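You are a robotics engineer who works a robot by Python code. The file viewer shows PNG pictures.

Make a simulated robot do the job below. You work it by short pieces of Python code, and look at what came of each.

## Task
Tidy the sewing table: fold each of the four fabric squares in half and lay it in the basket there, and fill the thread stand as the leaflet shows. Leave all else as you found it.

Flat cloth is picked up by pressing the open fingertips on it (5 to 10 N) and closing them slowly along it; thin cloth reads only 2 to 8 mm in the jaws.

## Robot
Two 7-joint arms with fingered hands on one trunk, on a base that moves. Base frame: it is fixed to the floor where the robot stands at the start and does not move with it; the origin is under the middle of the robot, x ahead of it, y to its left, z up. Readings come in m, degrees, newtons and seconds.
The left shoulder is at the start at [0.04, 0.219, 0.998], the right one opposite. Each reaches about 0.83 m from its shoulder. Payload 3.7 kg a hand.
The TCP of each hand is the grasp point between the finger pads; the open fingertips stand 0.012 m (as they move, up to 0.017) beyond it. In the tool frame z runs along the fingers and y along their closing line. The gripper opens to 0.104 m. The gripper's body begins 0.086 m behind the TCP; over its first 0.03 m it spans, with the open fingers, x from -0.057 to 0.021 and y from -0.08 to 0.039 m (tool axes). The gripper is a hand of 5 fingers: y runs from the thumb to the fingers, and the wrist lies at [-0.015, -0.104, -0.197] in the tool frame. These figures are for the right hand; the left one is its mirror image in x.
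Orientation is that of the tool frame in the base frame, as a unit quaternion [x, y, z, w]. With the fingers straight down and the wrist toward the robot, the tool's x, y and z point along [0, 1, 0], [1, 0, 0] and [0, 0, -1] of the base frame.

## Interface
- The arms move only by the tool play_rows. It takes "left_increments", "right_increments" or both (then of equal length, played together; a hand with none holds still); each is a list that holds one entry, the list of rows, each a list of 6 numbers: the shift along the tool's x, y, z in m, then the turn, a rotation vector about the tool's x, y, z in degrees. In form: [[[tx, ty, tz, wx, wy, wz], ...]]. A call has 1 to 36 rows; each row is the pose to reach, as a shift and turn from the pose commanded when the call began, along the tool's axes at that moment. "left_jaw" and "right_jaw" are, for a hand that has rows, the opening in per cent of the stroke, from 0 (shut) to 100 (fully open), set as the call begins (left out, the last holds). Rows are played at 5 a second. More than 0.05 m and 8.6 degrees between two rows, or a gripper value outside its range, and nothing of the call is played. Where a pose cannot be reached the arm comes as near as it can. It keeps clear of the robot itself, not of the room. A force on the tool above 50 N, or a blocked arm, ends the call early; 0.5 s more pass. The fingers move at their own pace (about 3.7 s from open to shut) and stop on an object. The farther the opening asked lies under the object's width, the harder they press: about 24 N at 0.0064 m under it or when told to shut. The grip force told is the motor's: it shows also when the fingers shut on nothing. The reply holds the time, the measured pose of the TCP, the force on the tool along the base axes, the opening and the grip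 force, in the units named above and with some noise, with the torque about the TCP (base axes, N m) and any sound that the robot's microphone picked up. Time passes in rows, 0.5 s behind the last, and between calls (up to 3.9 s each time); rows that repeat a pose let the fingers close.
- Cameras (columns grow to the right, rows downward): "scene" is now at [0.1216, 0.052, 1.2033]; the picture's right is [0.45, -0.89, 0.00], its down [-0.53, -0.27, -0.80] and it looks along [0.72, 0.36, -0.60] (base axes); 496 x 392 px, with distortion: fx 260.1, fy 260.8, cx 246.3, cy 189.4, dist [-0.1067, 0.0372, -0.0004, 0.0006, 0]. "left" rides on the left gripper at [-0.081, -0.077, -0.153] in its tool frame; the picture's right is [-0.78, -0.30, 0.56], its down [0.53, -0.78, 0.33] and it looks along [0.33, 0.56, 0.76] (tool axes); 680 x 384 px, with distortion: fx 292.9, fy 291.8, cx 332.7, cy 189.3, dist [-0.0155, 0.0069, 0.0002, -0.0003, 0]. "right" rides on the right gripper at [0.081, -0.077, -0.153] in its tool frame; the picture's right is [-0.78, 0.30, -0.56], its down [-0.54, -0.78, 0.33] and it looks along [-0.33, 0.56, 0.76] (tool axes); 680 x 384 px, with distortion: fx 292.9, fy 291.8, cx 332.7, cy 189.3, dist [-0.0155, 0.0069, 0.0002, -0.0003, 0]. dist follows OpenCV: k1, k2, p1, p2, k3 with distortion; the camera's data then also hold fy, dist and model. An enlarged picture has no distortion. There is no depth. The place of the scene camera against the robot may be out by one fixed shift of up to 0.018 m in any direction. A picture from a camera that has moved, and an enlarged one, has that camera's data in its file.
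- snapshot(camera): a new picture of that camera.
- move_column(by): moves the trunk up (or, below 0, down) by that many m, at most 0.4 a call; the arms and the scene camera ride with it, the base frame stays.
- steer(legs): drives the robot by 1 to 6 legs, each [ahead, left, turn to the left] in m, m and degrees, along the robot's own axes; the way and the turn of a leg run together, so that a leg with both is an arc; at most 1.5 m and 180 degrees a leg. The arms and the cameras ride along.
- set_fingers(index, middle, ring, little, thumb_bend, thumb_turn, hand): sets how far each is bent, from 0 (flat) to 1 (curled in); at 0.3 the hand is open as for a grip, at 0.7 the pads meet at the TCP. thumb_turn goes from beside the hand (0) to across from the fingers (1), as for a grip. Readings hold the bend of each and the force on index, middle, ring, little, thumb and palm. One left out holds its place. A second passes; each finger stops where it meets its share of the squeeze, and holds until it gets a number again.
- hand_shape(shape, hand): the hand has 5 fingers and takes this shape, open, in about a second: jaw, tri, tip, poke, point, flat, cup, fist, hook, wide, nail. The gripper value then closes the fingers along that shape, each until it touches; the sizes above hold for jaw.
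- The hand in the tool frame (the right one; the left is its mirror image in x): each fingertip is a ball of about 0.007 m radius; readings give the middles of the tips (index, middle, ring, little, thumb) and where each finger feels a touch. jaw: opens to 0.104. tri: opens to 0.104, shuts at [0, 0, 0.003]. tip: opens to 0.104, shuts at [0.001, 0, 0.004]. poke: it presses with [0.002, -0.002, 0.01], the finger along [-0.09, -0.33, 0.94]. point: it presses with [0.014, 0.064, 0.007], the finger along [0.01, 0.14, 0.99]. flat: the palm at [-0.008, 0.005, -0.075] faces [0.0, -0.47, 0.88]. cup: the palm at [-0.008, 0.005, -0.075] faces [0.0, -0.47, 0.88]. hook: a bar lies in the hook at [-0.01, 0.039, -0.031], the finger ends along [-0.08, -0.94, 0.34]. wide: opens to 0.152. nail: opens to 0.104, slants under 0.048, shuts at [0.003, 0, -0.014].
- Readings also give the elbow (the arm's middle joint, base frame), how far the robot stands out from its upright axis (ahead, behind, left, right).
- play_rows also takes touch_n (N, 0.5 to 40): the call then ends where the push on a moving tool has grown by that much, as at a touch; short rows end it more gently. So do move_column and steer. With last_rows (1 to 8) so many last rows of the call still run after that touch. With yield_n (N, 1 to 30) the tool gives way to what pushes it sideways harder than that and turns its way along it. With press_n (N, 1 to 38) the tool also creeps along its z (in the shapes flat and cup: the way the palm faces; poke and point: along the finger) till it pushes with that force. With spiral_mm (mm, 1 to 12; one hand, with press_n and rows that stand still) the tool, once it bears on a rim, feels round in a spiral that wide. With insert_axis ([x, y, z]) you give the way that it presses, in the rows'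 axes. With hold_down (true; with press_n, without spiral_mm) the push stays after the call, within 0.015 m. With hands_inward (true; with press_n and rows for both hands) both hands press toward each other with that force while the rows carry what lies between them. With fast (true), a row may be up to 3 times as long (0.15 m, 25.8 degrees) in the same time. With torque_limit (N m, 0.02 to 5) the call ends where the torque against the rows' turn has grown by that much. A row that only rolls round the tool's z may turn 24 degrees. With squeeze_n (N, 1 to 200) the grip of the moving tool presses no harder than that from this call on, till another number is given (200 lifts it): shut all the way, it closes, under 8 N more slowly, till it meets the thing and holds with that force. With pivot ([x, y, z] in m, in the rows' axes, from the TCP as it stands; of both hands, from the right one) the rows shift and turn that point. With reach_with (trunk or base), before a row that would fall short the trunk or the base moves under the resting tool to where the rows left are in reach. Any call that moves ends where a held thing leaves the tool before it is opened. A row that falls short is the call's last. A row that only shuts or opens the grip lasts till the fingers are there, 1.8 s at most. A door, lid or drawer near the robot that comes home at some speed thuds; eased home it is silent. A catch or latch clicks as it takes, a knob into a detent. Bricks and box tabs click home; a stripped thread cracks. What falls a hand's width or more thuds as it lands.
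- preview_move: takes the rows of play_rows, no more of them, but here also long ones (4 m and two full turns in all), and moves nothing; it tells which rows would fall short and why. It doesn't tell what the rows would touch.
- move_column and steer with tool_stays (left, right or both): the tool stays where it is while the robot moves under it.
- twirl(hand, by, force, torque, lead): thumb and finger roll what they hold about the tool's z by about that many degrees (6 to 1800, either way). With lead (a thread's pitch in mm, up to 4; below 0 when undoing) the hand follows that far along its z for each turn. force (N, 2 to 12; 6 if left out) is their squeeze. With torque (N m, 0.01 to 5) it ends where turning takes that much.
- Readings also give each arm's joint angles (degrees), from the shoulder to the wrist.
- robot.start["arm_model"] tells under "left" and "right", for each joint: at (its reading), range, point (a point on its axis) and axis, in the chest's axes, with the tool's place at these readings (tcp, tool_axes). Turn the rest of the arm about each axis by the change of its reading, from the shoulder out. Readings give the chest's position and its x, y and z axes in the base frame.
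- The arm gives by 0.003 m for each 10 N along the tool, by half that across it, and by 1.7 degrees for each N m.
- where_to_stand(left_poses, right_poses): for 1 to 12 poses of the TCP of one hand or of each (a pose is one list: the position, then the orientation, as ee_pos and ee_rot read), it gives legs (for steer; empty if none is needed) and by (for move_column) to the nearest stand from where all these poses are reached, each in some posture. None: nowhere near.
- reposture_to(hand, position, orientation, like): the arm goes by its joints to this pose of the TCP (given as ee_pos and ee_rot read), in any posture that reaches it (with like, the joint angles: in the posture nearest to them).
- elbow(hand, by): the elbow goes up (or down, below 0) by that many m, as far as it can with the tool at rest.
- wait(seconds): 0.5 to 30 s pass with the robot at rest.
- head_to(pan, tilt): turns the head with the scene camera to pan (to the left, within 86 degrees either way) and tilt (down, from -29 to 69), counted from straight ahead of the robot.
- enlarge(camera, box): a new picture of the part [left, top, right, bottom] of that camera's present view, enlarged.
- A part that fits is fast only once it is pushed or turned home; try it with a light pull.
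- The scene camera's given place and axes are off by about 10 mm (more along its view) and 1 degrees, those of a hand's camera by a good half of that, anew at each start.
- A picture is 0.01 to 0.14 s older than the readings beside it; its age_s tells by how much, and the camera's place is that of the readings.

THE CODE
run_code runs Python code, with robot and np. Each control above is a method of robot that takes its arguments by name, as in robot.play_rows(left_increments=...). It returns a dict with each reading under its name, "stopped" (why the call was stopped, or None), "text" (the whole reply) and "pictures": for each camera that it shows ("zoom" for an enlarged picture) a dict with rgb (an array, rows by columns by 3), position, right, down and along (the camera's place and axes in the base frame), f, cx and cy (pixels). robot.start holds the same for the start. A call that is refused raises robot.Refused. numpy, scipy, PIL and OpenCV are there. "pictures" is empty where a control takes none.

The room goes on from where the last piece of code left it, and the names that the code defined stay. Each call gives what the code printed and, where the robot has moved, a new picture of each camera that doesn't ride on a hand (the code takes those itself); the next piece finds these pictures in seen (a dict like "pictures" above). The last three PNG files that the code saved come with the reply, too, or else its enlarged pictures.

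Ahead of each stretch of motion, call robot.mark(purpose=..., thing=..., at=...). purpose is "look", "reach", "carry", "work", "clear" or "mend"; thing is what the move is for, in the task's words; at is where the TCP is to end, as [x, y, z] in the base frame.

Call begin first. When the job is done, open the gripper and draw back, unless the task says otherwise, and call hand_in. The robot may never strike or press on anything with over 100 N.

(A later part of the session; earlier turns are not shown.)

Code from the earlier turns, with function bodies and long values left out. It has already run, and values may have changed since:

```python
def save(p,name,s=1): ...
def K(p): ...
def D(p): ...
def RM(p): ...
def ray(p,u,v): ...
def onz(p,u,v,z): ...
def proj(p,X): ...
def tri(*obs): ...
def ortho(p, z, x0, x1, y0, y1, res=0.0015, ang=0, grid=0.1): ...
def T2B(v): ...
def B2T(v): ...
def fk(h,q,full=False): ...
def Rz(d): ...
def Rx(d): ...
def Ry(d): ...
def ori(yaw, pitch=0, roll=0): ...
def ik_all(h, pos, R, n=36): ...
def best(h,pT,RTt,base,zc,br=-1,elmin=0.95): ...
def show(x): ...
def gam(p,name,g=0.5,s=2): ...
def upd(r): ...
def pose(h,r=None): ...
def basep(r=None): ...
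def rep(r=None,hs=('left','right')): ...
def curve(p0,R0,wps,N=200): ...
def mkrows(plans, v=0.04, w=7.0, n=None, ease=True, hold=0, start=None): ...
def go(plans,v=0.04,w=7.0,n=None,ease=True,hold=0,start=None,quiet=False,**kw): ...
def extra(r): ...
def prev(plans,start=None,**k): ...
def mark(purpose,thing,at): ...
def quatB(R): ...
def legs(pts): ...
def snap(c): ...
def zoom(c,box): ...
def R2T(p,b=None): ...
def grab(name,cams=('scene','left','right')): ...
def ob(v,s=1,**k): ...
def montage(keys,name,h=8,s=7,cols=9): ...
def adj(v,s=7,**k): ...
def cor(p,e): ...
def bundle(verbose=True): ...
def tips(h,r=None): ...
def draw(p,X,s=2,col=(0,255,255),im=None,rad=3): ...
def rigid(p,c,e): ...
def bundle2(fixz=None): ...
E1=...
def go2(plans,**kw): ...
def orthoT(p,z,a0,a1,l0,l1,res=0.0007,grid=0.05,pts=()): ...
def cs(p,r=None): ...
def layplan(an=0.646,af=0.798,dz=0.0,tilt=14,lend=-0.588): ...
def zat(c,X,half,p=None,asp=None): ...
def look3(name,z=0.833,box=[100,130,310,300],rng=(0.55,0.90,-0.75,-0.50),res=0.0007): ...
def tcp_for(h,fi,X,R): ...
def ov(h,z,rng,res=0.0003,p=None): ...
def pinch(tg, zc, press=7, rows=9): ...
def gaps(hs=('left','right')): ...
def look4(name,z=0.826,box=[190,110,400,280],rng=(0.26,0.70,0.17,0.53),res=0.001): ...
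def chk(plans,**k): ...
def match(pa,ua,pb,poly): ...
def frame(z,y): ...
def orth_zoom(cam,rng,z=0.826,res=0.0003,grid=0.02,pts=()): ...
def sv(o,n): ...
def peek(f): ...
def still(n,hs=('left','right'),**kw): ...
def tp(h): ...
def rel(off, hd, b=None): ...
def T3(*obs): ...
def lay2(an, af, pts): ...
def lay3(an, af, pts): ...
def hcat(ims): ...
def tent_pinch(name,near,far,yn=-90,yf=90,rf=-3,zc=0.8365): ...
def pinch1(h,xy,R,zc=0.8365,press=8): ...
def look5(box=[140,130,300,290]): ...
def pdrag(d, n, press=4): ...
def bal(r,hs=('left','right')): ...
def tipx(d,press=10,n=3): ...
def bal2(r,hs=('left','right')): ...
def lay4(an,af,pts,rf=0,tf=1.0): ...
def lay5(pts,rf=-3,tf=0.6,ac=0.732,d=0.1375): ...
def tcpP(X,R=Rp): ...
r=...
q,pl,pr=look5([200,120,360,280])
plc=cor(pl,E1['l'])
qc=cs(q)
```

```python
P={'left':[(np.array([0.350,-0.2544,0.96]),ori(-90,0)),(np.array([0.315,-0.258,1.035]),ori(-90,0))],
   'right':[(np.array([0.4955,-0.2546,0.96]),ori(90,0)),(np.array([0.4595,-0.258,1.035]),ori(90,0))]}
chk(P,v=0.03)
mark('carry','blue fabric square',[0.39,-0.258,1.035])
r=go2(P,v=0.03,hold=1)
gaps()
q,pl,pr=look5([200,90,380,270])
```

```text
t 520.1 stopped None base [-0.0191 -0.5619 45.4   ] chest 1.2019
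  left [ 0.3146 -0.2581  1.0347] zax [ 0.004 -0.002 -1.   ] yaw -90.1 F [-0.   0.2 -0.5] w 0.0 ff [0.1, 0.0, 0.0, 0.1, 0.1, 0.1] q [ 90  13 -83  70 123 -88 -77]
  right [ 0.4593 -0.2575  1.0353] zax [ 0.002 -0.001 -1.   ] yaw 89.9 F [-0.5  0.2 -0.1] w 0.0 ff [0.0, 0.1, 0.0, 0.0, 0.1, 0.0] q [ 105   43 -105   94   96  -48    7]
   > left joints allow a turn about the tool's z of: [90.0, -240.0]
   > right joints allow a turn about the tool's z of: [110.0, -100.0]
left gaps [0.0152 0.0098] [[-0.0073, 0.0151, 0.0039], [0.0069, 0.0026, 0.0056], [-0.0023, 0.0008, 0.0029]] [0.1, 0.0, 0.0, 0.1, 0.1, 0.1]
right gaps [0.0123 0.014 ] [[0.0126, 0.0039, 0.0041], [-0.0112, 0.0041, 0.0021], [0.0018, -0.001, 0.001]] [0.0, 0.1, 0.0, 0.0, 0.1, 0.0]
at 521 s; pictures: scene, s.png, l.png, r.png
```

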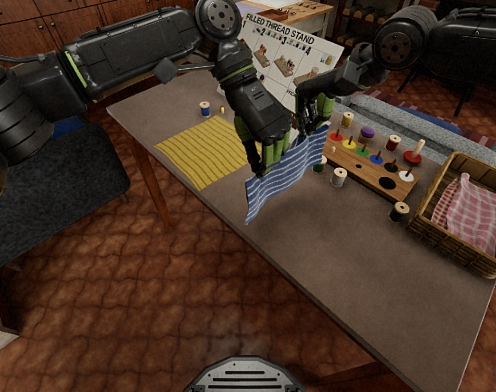

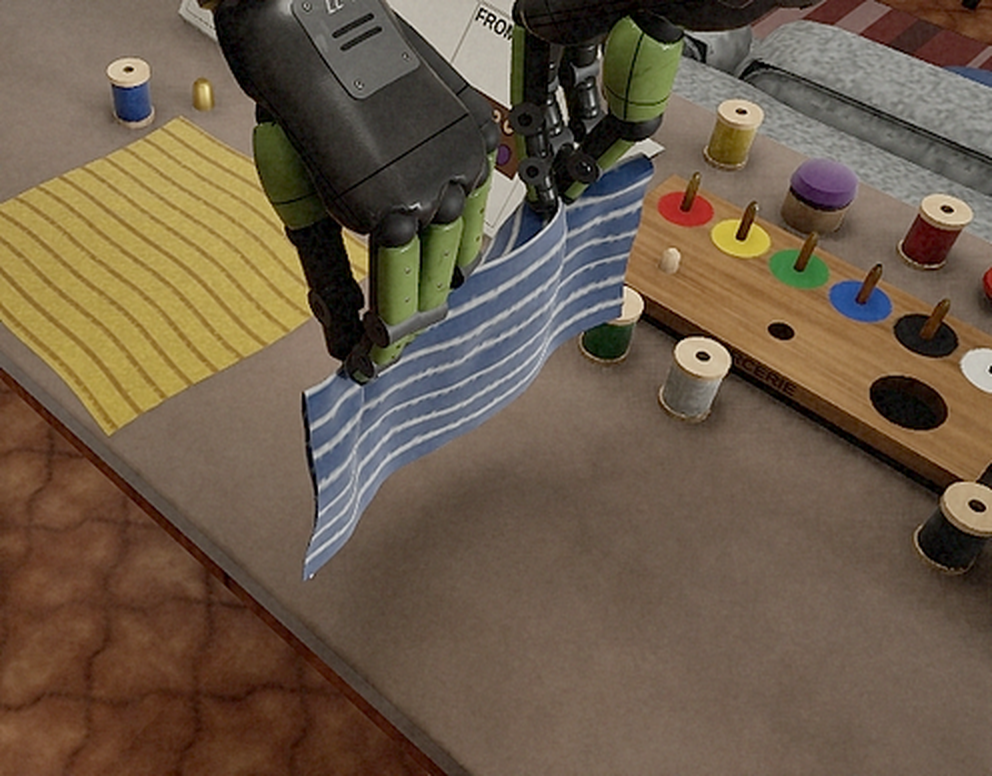

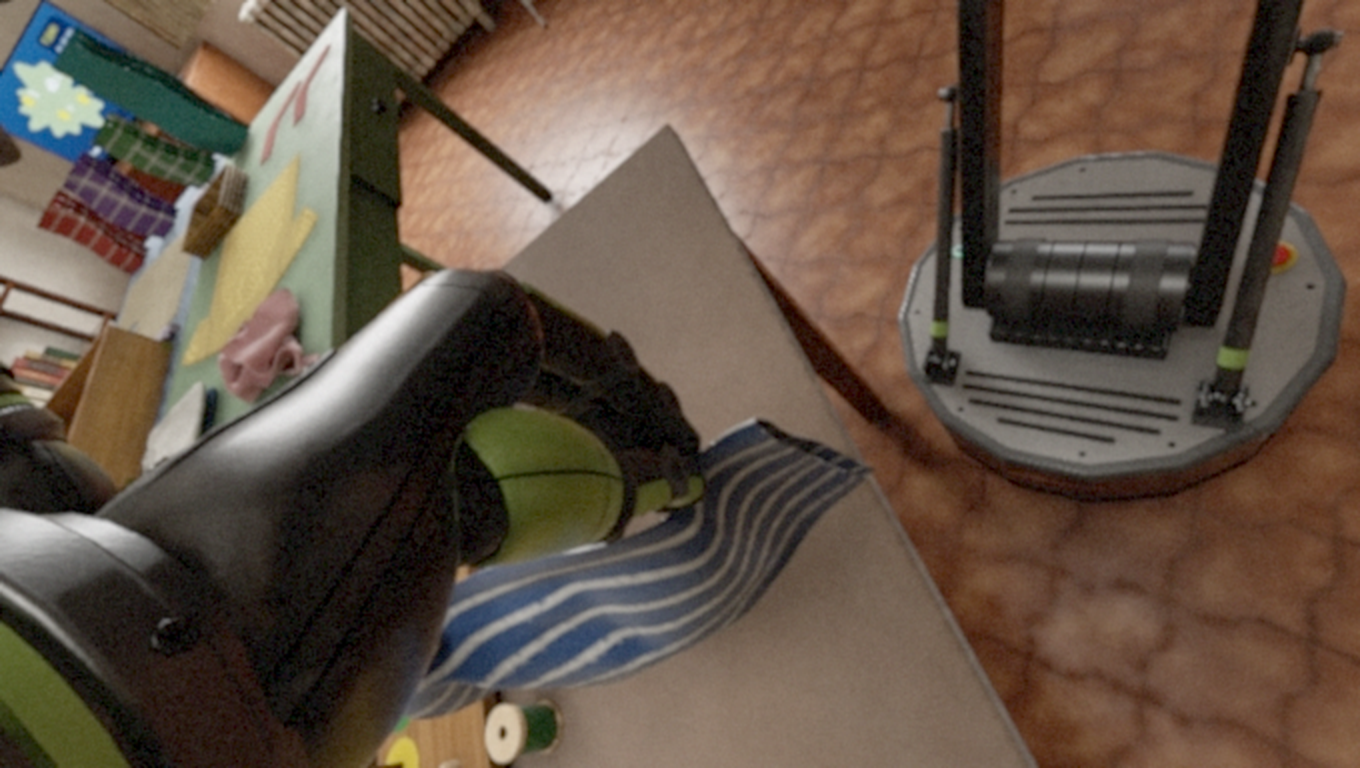

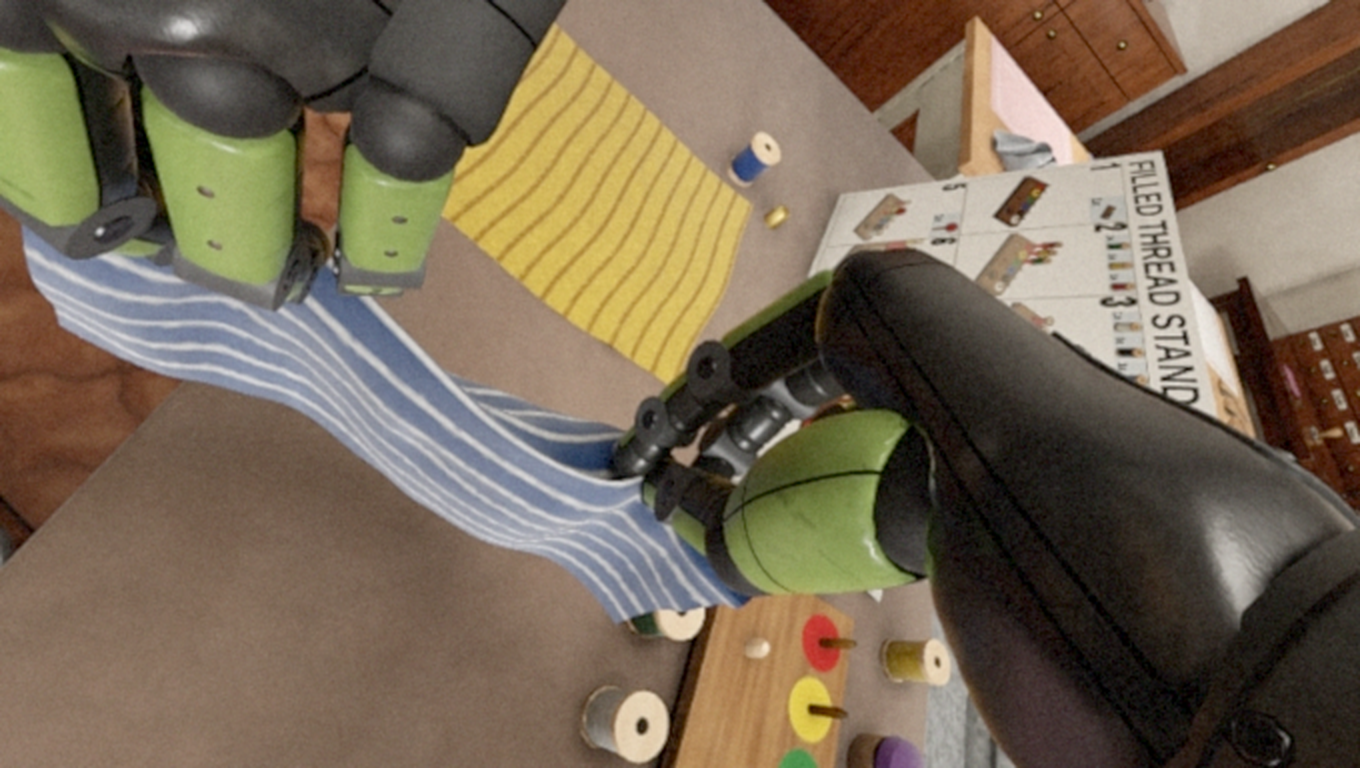

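```python
SA={'scene':zoom('scene',[310,100,440,230]),'right':pr,'left':pl,'base':basep(),'yellow':zoom('scene',[150,90,260,200])}
mark('carry','blue fabric square',[0.73,-0.68,1.035])
r=upd(robot.steer(legs=legs([(-0.03,-0.80,45),(0.17,-1.02,45),(0.325,-0.985,45)])));CMD={}
rep(r);gaps()
q,pl,pr=look5([170,100,370,290])
```

```text
t 527.9 stopped None base [ 0.3311 -0.984  45.2   ] chest 1.2019
  left [ 0.6649 -0.6851  1.0341] zax [ 0.004 -0.002 -1.   ] yaw -90.4 F [-0.5 -0.1 -0.3] w 0.0 ff [0.0, 0.0, 0.0, 0.0, 0.1, 0.0] q [ 90  13 -83  70 123 -88 -77]
  right [ 0.8099 -0.6849  1.035 ] zax [ 0.    -0.004 -1.   ] yaw 89.6 F [-0.8  0.1 -0.4] w 0.0 ff [0.0, 0.1, 0.0, 0.1, 0.0, 0.1] q [ 105   43 -105   94   96  -48    7]
left gaps [0.0148 0.0097] [[-0.0082, 0.0143, 0.0043], [0.0069, 0.0022, 0.0055], [-0.0023, 0.0008, 0.0029]] [0.0, 0.0, 0.0, 0.0, 0.1, 0.0]
right gaps [0.0123 0.014 ] [[0.0126, 0.0039, 0.0041], [-0.0112, 0.0041, 0.0021], [0.0018, -0.001, 0.001]] [0.0, 0.1, 0.0, 0.1, 0.0, 0.1]
at 529 s; pictures: scene, s.png, l.png, r.png
```

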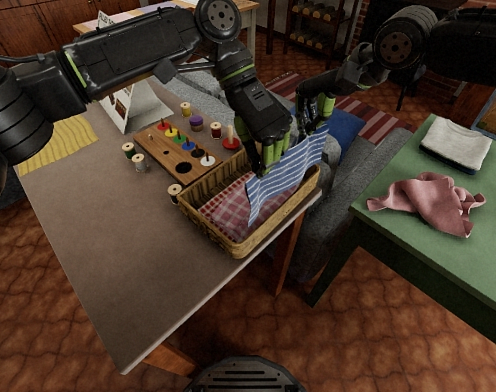

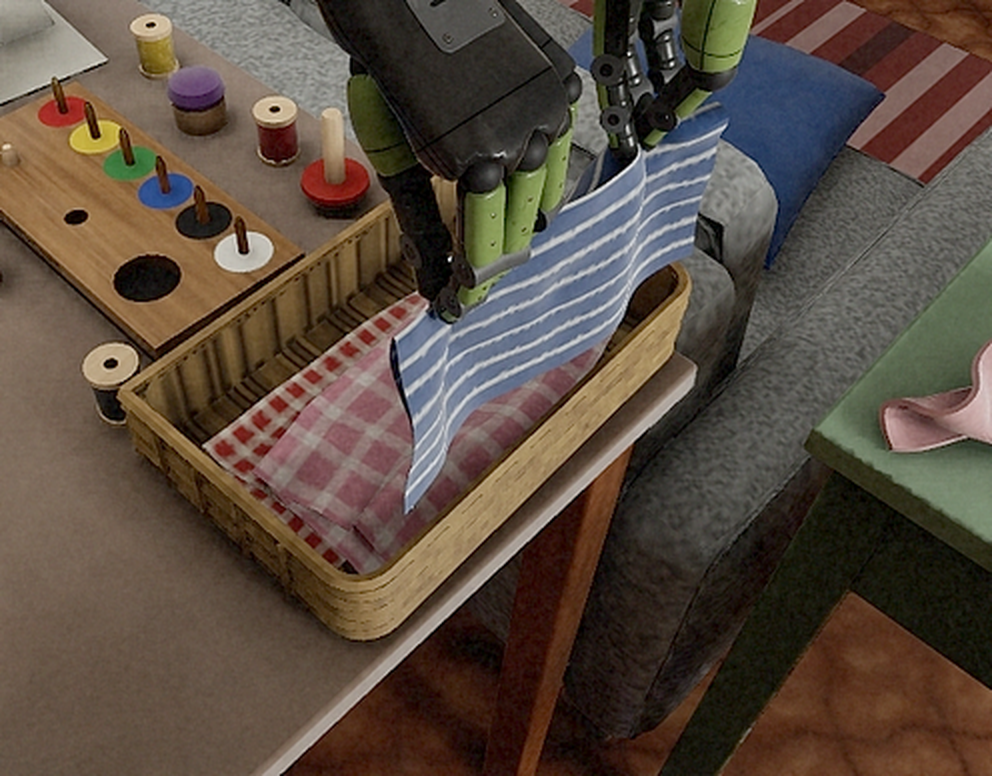

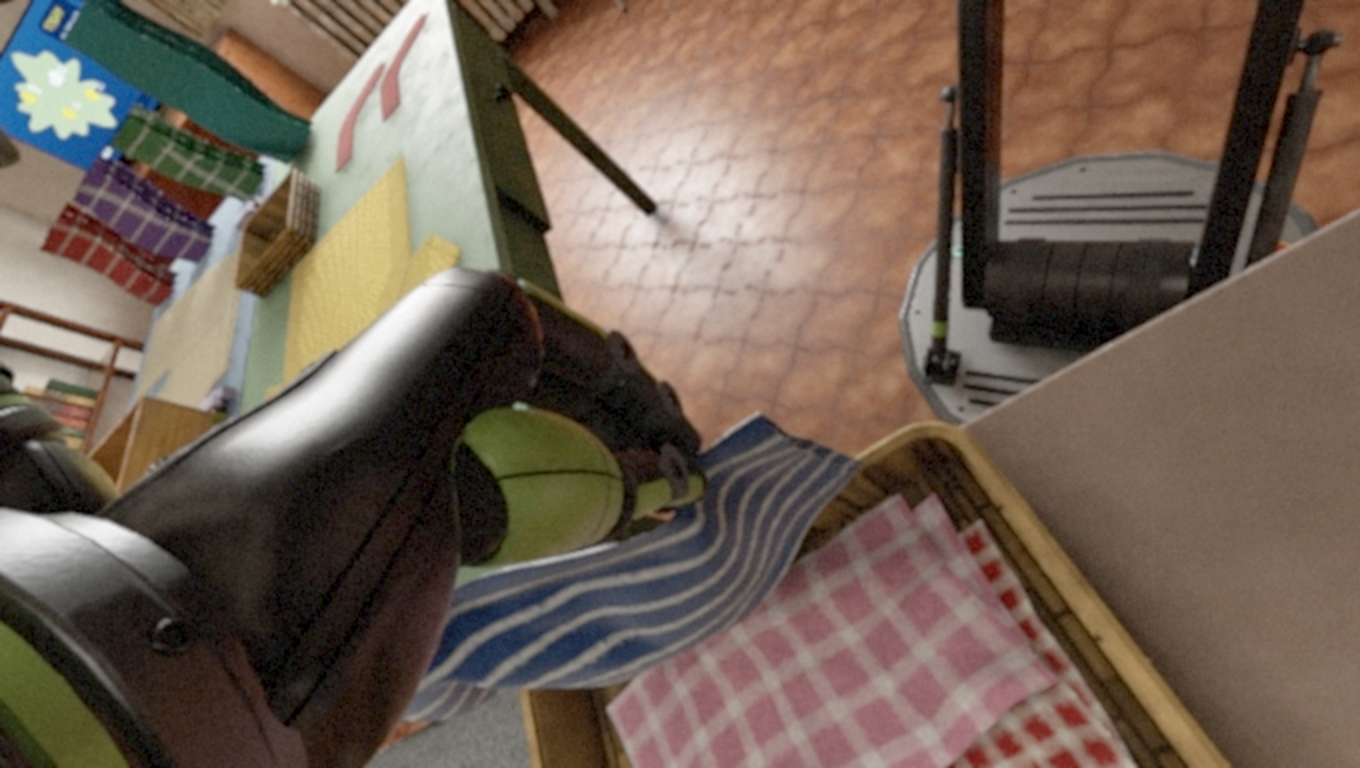

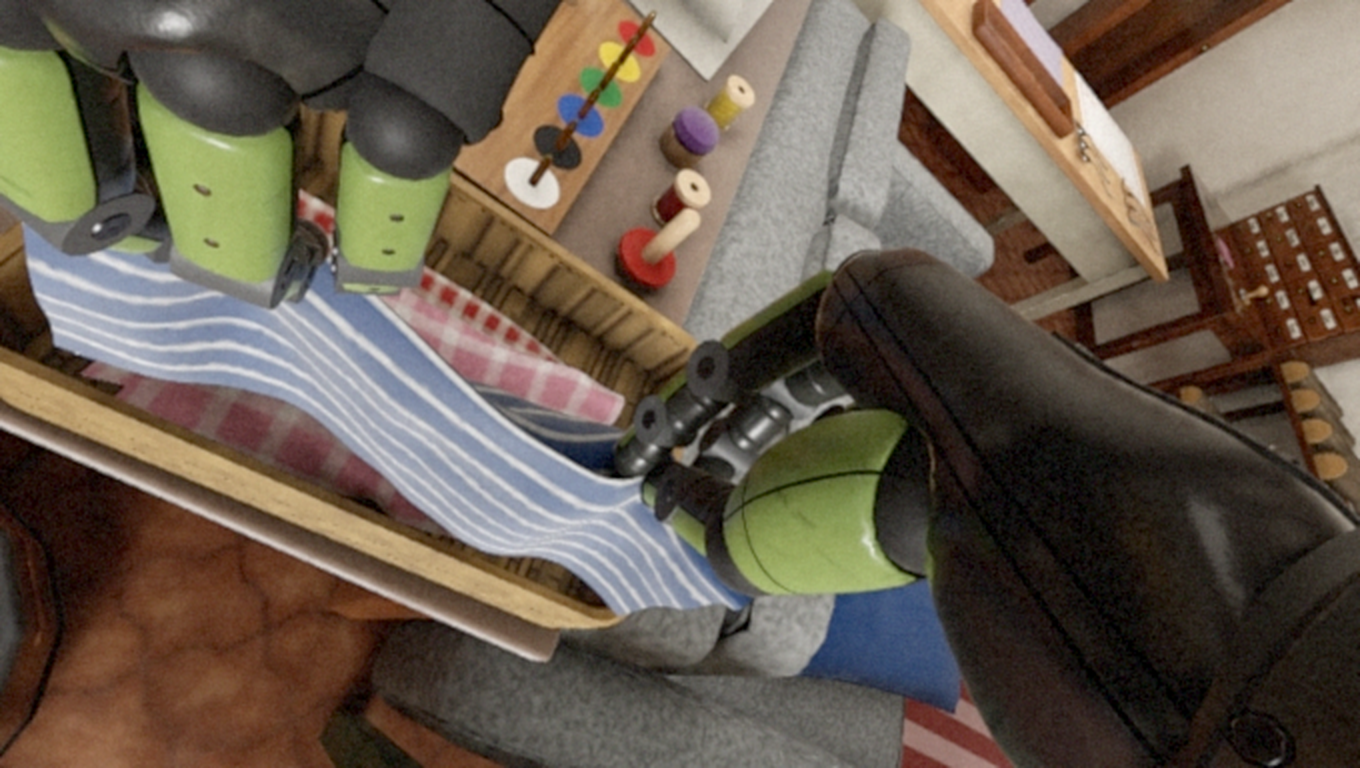

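```python
SB={'scene':zoom('scene',[110,85,260,215]),'right':pr,'left':pl,'base':basep()}
plc=cor(pl,E1['l']);prc=cor(pr,E1['r']);qc=cs(q)
print('near bottom',T3((qc,407/2,511/2),(plc,858/2,460/2),(prc,53/2,345/2)))
print('near top',T3((qc,393/2,341/2),(plc,758/2,415/2)))
print('far bottom',T3((qc,695/2,250/2),(prc,620/2,614/2)))
print('far top',T3((qc,724/2,104/2),(prc,752/2,604/2)))
print('pink near fold corner',T3((qc,254/2,473/2),(plc,1055/2,682/2)))
print('pink near hem corner',T3((qc,385/2,566/2),(plc,935/2,495/2)))
pts=[(-0.675,1.0,0),(-0.692,0.972,0),(-0.688,0.952,0),(-0.668,0.931,3),(-0.633,0.907,7),(-0.60,0.889,12),(-0.58,0.883,14)]
P=lay4(0.66,0.805,pts,rf=-3,tf=0.6)
print(robot.preview_move(**mkrows(P,v=0.02))['text'])
```

```text
near bottom (array([ 0.6237, -0.703 ,  0.9117]), [0.0039, 0.0039, 0.0005])
near top (array([ 0.626 , -0.6901,  1.0287]), [0.0032, 0.0032])
far bottom (array([ 0.8639, -0.7038,  0.9261]), [0.0001, 0.0001])
far top (array([ 0.8426, -0.7077,  1.0429]), [0.0028, 0.0028])
pink near fold corner (array([ 0.6078, -0.5928,  0.8449]), [0.0038, 0.0038])
pink near hem corner (array([ 0.6125, -0.6907,  0.8483]), [0.0018, 0.0018])
left hand would fall short: row 13 (row 13: the arm is stretched; short by 0.006 m and 1.0 degrees; the last pose is in reach with the trunk moved by -0.05 m; with reach_with the robot looks for a place from which the rows are in reach)
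left fingertips at the last pose, as now bent (base frame): [[0.868, 0.155, 0.882], [0.869, 0.174, 0.878], [0.88, 0.192, 0.883], [0.888, 0.204, 0.895], [0.861, 0.167, 0.88]]
right fingertips at the last pose, as now bent (base frame): [[0.94, 0.278, 0.878], [0.954, 0.297, 0.88], [0.967, 0.307, 0.884], [0.972, 0.322, 0.897], [0.95, 0.283, 0.882]]
at 529 s; pictures: scene, 842_zoom.png
```

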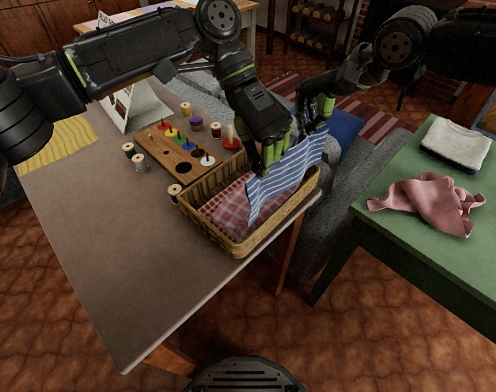

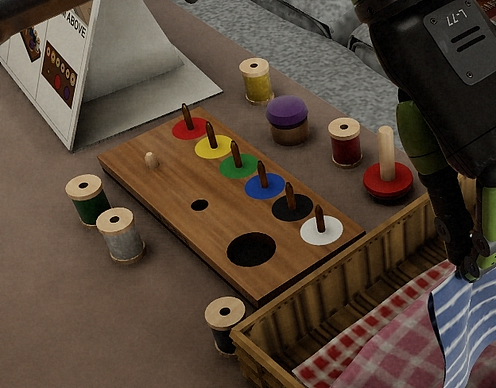

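```python
r=upd(robot.steer(legs=legs([(0.43,-0.995,45)]),tool_stays='both'));CMD={}
rep(r)
print(robot.preview_move(**mkrows(P,v=0.02))['text'])
P1=lay4(0.661,0.805,[(-0.668,1.02,0),(-0.672,0.99,0)],rf=-1,tf=0.6)
chk(P1,v=0.015)
mark('carry','blue fabric square',[0.73,-0.672,0.99])
r=go2(P1,v=0.015,hold=2);gaps()
q,pl,pr=look5([100,110,300,300])
```

```text
t 531.8 stopped None base [ 0.4267 -0.9947 45.    ] chest 1.2023
  left [ 0.6637 -0.6844  1.0344] zax [ 0.001 -0.007 -1.   ] yaw -90.5 F [ 0.1 -0.  -0.2] w 0.0 ff [0.1, 0.0, 0.0, 0.0, 0.1, 0.0] q [ 88  32 -82  95 124 -85 -71]
  right [ 0.8086 -0.6841  1.035 ] zax [ 0.    -0.004 -1.   ] yaw 89.5 F [-0.4 -0.1  0.1] w 0.0 ff [0.1, 0.1, 0.0, 0.0, 0.0, 0.1] q [ 108   37 -107  108   83  -47   32]
every row is in reach
left fingertips at the last pose, as now bent (base frame): [[0.87, 0.156, 0.882], [0.87, 0.175, 0.878], [0.881, 0.193, 0.883], [0.889, 0.205, 0.895], [0.863, 0.168, 0.88]]
right fingertips at the last pose, as now bent (base frame): [[0.941, 0.278, 0.878], [0.955, 0.297, 0.88], [0.967, 0.307, 0.883], [0.973, 0.323, 0.897], [0.951, 0.284, 0.882]]
t 534.8 stopped None base [ 0.4266 -0.9947 45.    ] chest 1.2023
  left [ 0.6621 -0.6723  0.989 ] zax [ 0.001  0.002 -1.   ] yaw -89.9 F [ 0.1  0.1 -0.1] w 0.0 ff [0.1, 0.1, 0.1, 0.0, 0.0, 0.0] q [ 83  33 -83  94 120 -83 -75]
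  right [ 0.8056 -0.6721  0.9897] zax [ 0.016  0.001 -1.   ] yaw 90.1 F [-0.5  0.4 -0.1] w 0.0 ff [0.1, 0.0, 0.0, 0.0, 0.0, 0.0] q [ 102   34 -108  106   75  -44   36]
   > left joints allow a turn about the tool's z of: [120.0, -210.0]
   > right joints allow a turn about the tool's z of: [110.0, -170.0]
left gaps [0.0148 0.0097] [[-0.0082, 0.0143, 0.0043], [0.0069, 0.0022, 0.0055], [-0.0023, 0.0008, 0.0029]] [0.1, 0.1, 0.1, 0.0, 0.0, 0.0]
right gaps [0.0123 0.014 ] [[0.0126, 0.0039, 0.0041], [-0.0112, 0.0041, 0.0021], [0.0018, -0.001, 0.001]] [0.1, 0.0, 0.0, 0.0, 0.0, 0.0]
at 535 s; pictures: scene, s.png, l.png, r.png
```

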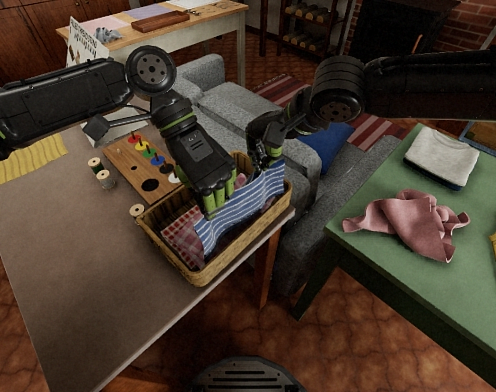

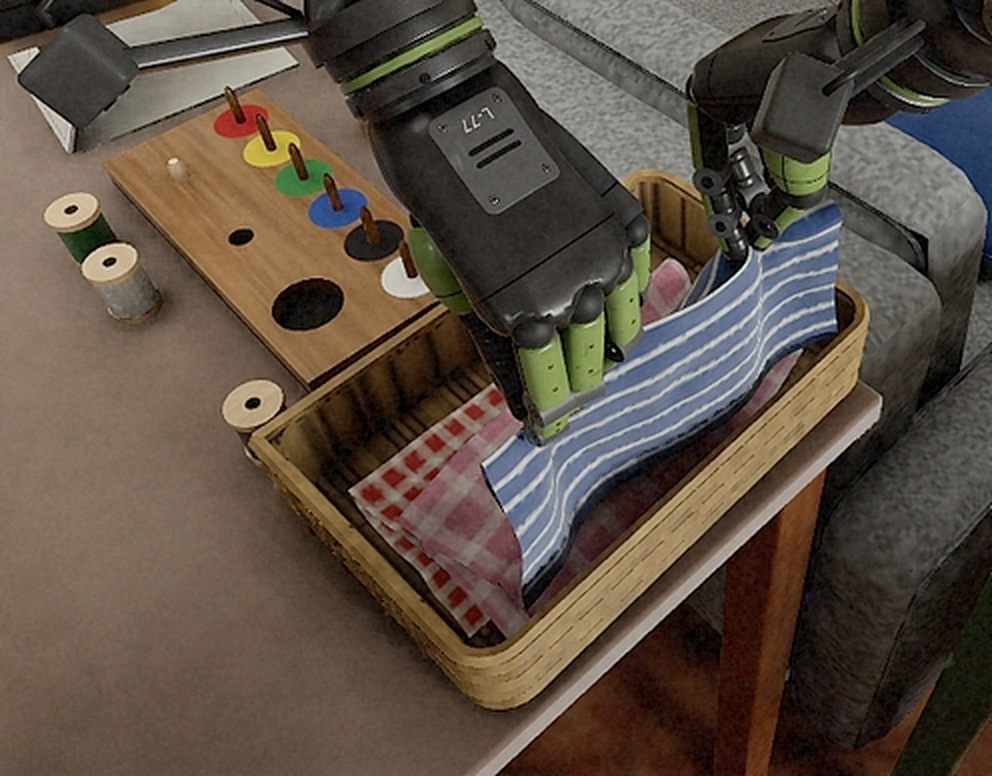

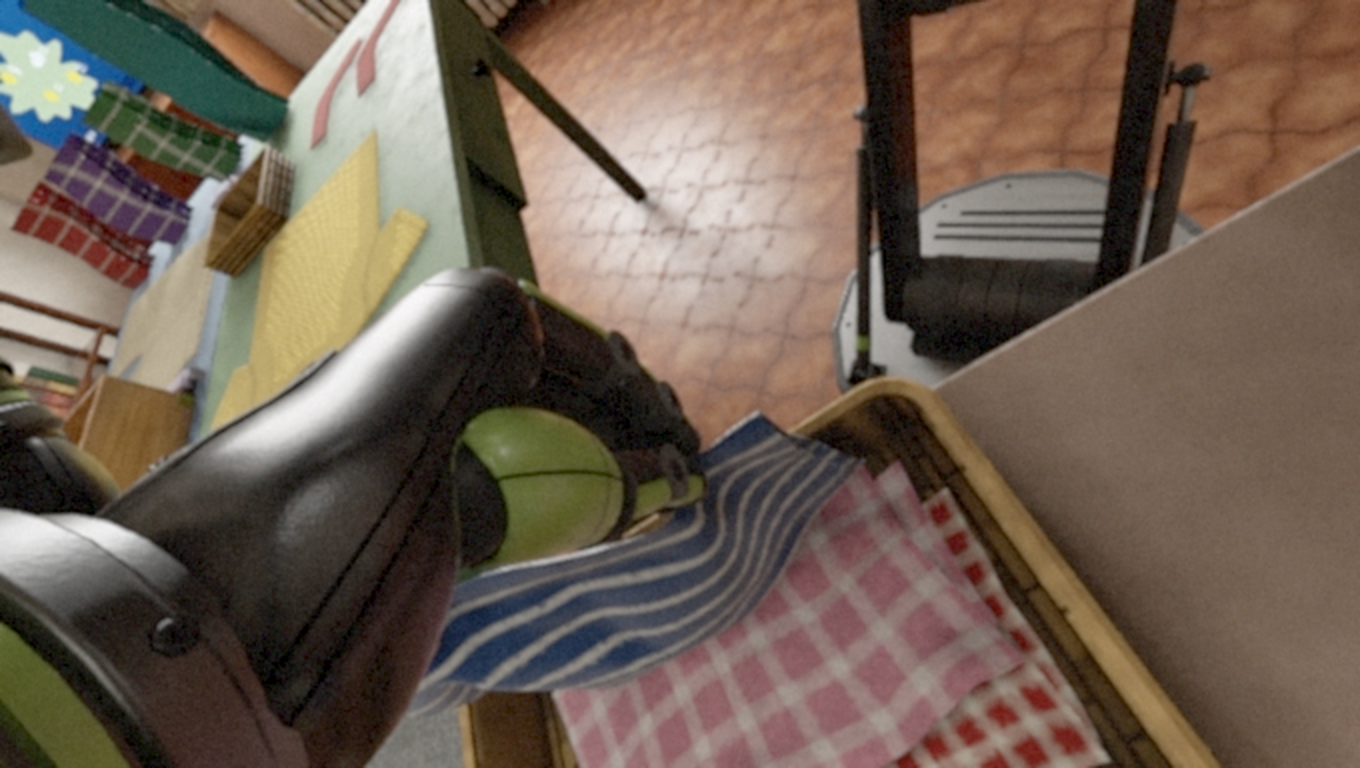

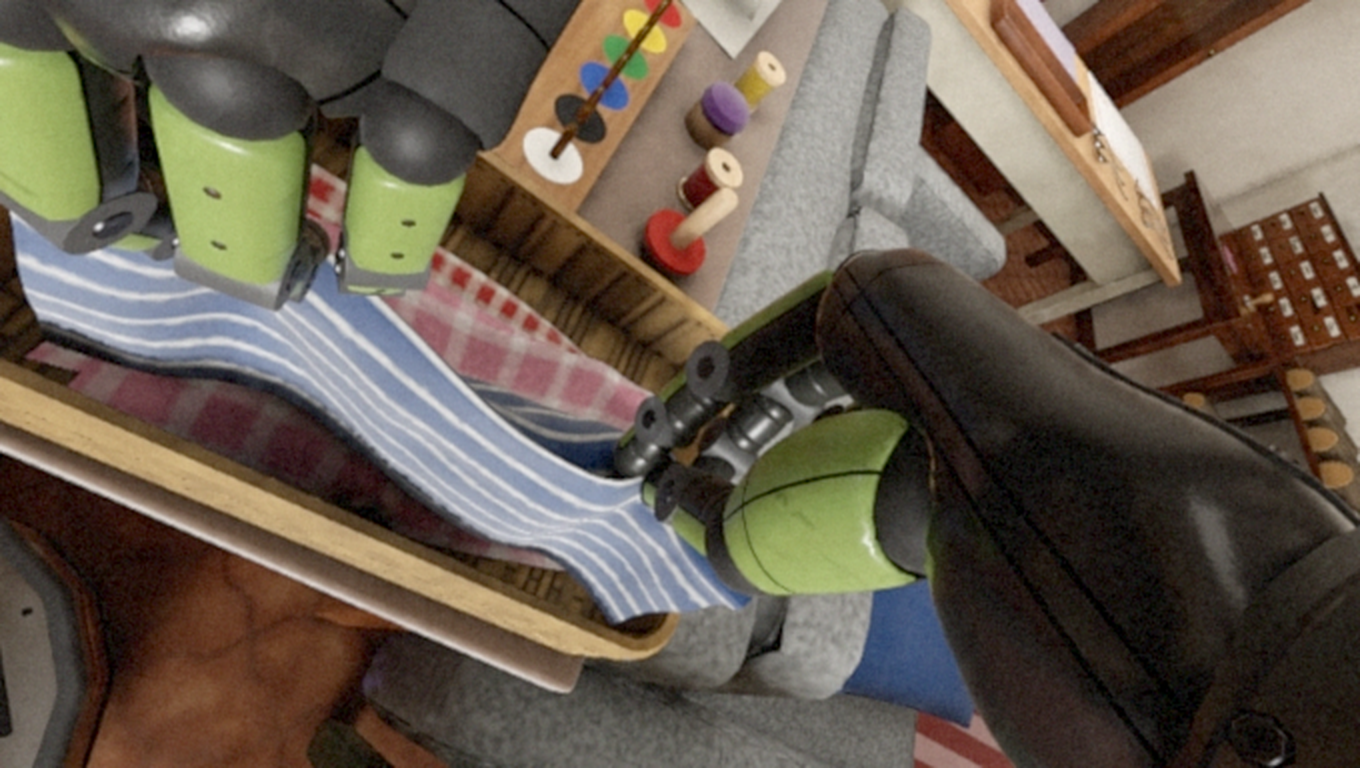

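```python
pts=[(-0.688,0.979,0),(-0.684,0.962,0),(-0.662,0.940,3),(-0.63,0.912,7),(-0.598,0.893,12),(-0.579,0.886,14)]
P=lay4(0.661,0.805,pts,rf=-3,tf=0.6)
chk(P,v=0.012)
mark('carry','blue fabric square',[0.733,-0.579,0.886])
r=go2(P,v=0.012,hold=2);gaps()
q,pl,pr=look5([100,110,300,300])
```

```text
t 539.7 stopped None base [ 0.4266 -0.9947 45.    ] chest 1.2023
  left [ 0.6624 -0.5793  0.8859] zax [ 0.002 -0.238 -0.971] yaw -90.0 F [ 0.1 -0.1 -0.4] w 0.0 ff [0.0, 0.0, 0.0, 0.0, 0.0, 0.0] q [  71   28  -82   59  125  -95 -107]
  right [ 0.8053 -0.5785  0.8858] zax [ 0.054 -0.144 -0.988] yaw 90.5 F [-0.5  0.2  0.3] w 0.0 ff [0.0, 0.1, 0.1, 0.0, 0.0, 0.1] q [  90   11 -111   73   82  -44   22]
   > left joints allow a turn about the tool's z of: [70.0, -90.0]
   > right joints allow a turn about the tool's z of: [100.0, -50.0]
left gaps [0.0128 0.0109] [[-0.0073, 0.0138, 0.0049], [0.0069, 0.0022, 0.0055], [-0.0037, 0.0017, 0.0028]] [0.0, 0.0, 0.0, 0.0, 0.0, 0.0]
right gaps [0.0113 0.0146] [[0.0126, 0.0039, 0.0041], [-0.0112, 0.0041, 0.0021], [0.0026, -0.0004, 0.0009]] [0.0, 0.1, 0.1, 0.0, 0.0, 0.1]
at 541 s; pictures: scene, s.png, l.png, r.png
```

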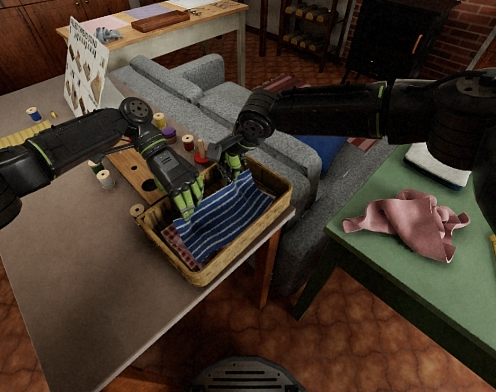

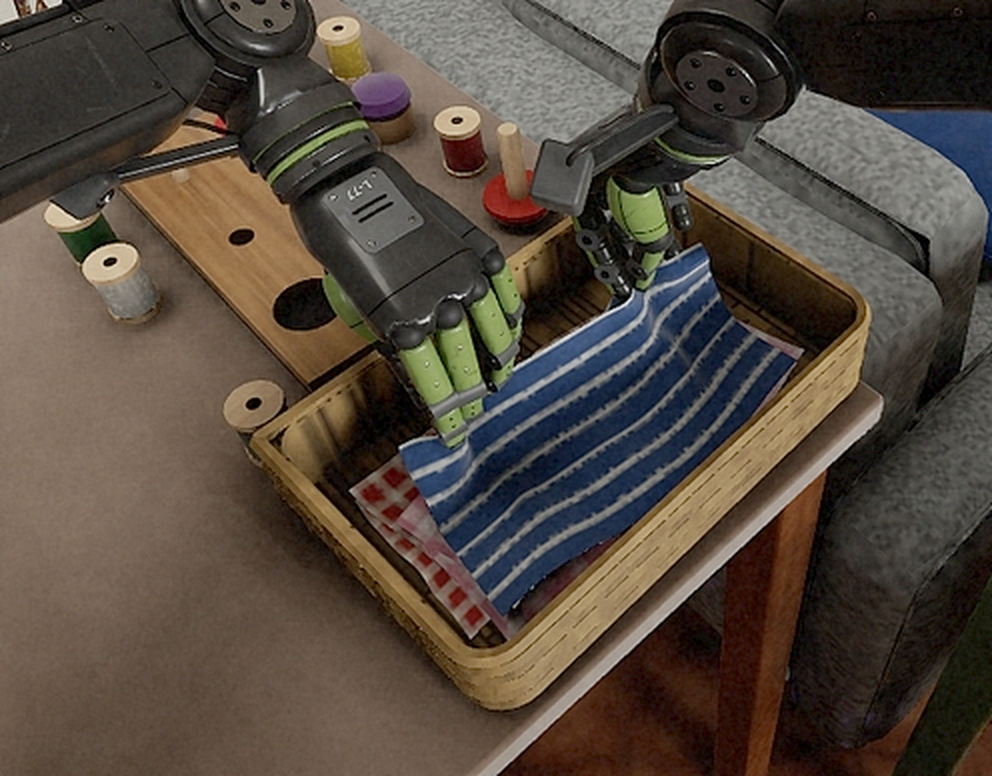

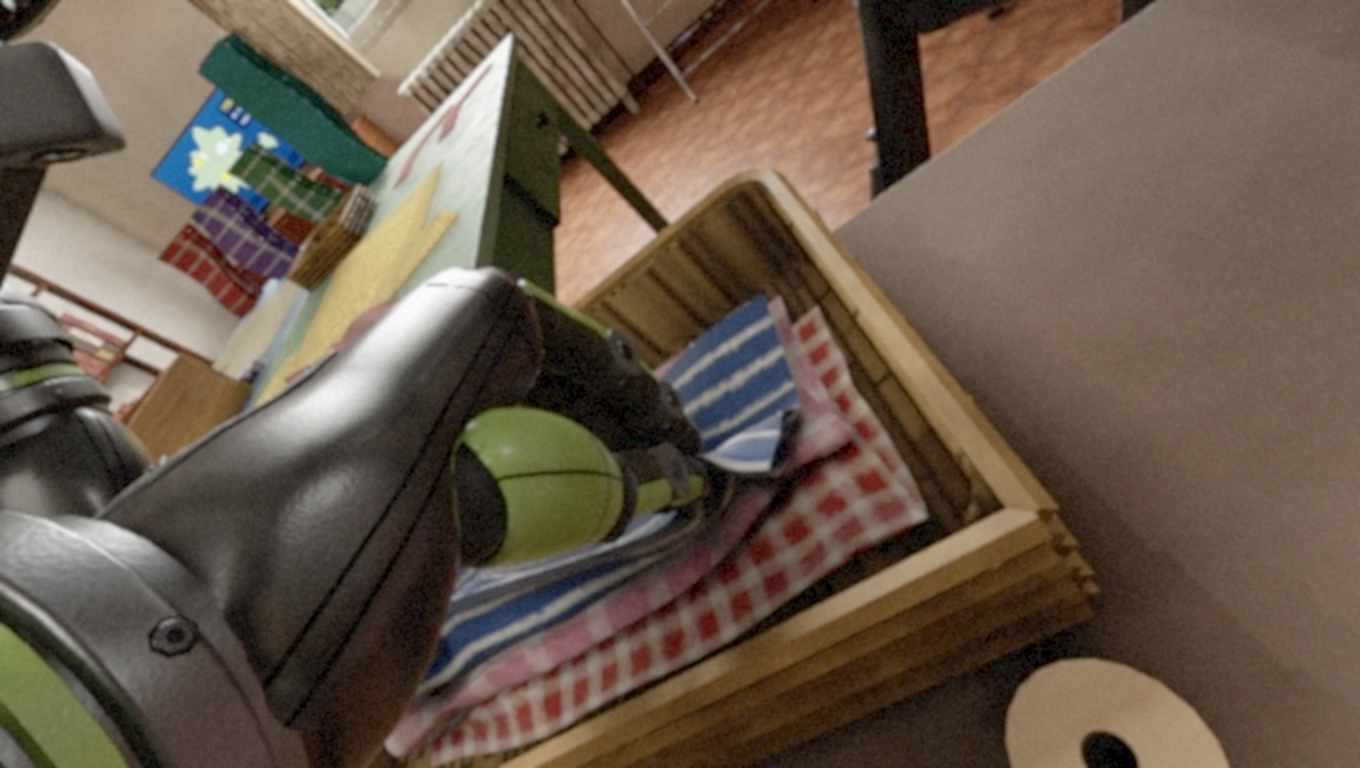

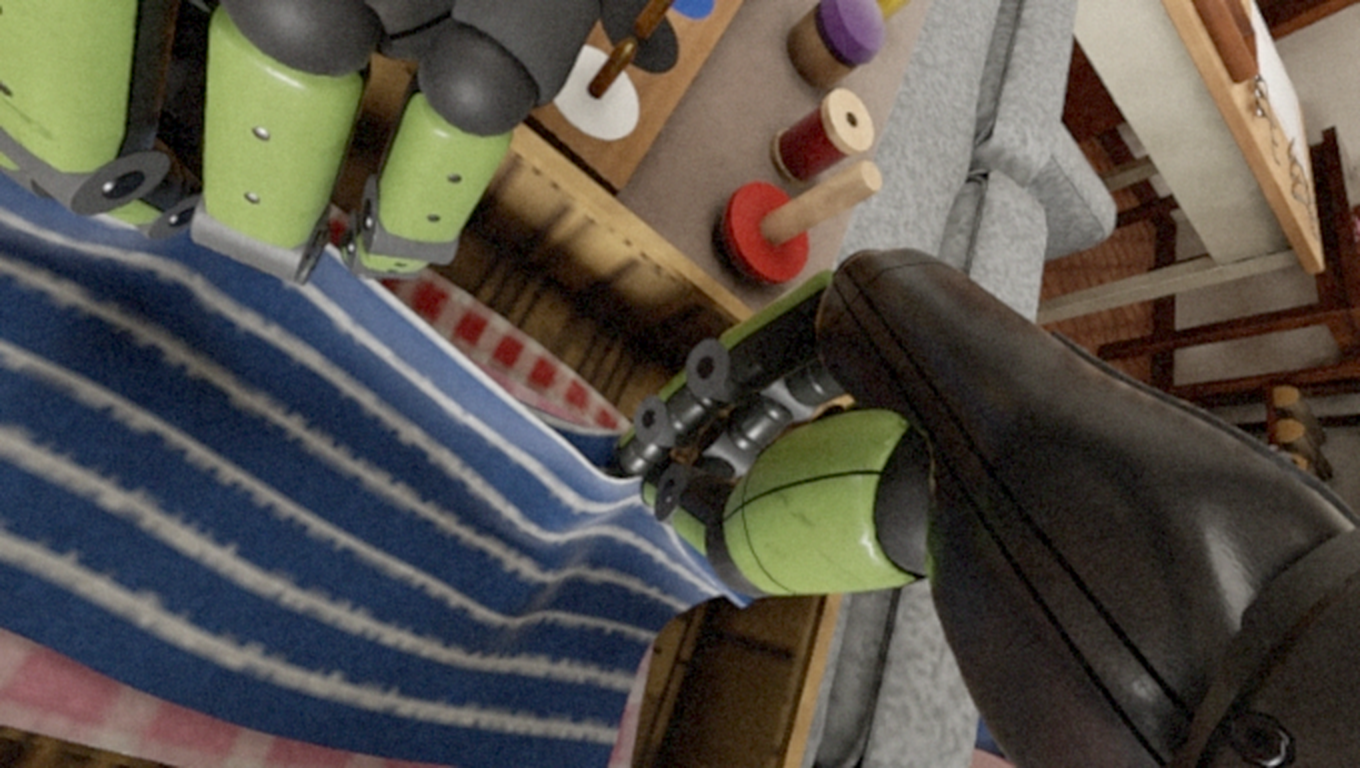

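```python
plc=cor(pl,E1['l']);prc=cor(pr,E1['r']);qc=cs(q)
print('near hem',T3((qc,508/2,616/2),(plc,765/2,296/2)))
print('far hem',B2T(onz(qc,797/2,360/2,0.852)))
print('mid hem',B2T(onz(qc,660/2,500/2,0.855)))
print('under bulge',B2T(onz(prc,600/2,433/2,0.862)),B2T(onz(plc,425/2,690/2,0.86)))
z1=zoom('scene',[180,165,290,280]);gam(z1,'s.png',0.6,2)
z2=zoom('left',[180,130,480,384]);gam(z2,'l.png',0.55,2)
z3=zoom('right',[200,160,440,384]);gam(z3,'r.png',0.55,2)
```

```text
near hem (array([ 0.6145, -0.6773,  0.8465]), [0.0011, 0.0011])
far hem [ 0.8446 -0.6768  0.852 ]
mid hem [ 0.7142 -0.6883  0.855 ]
under bulge [ 0.7858 -0.5698  0.862 ] [ 0.8176 -0.5754  0.86  ]
at 547 s; pictures: s.png, l.png, r.png
```

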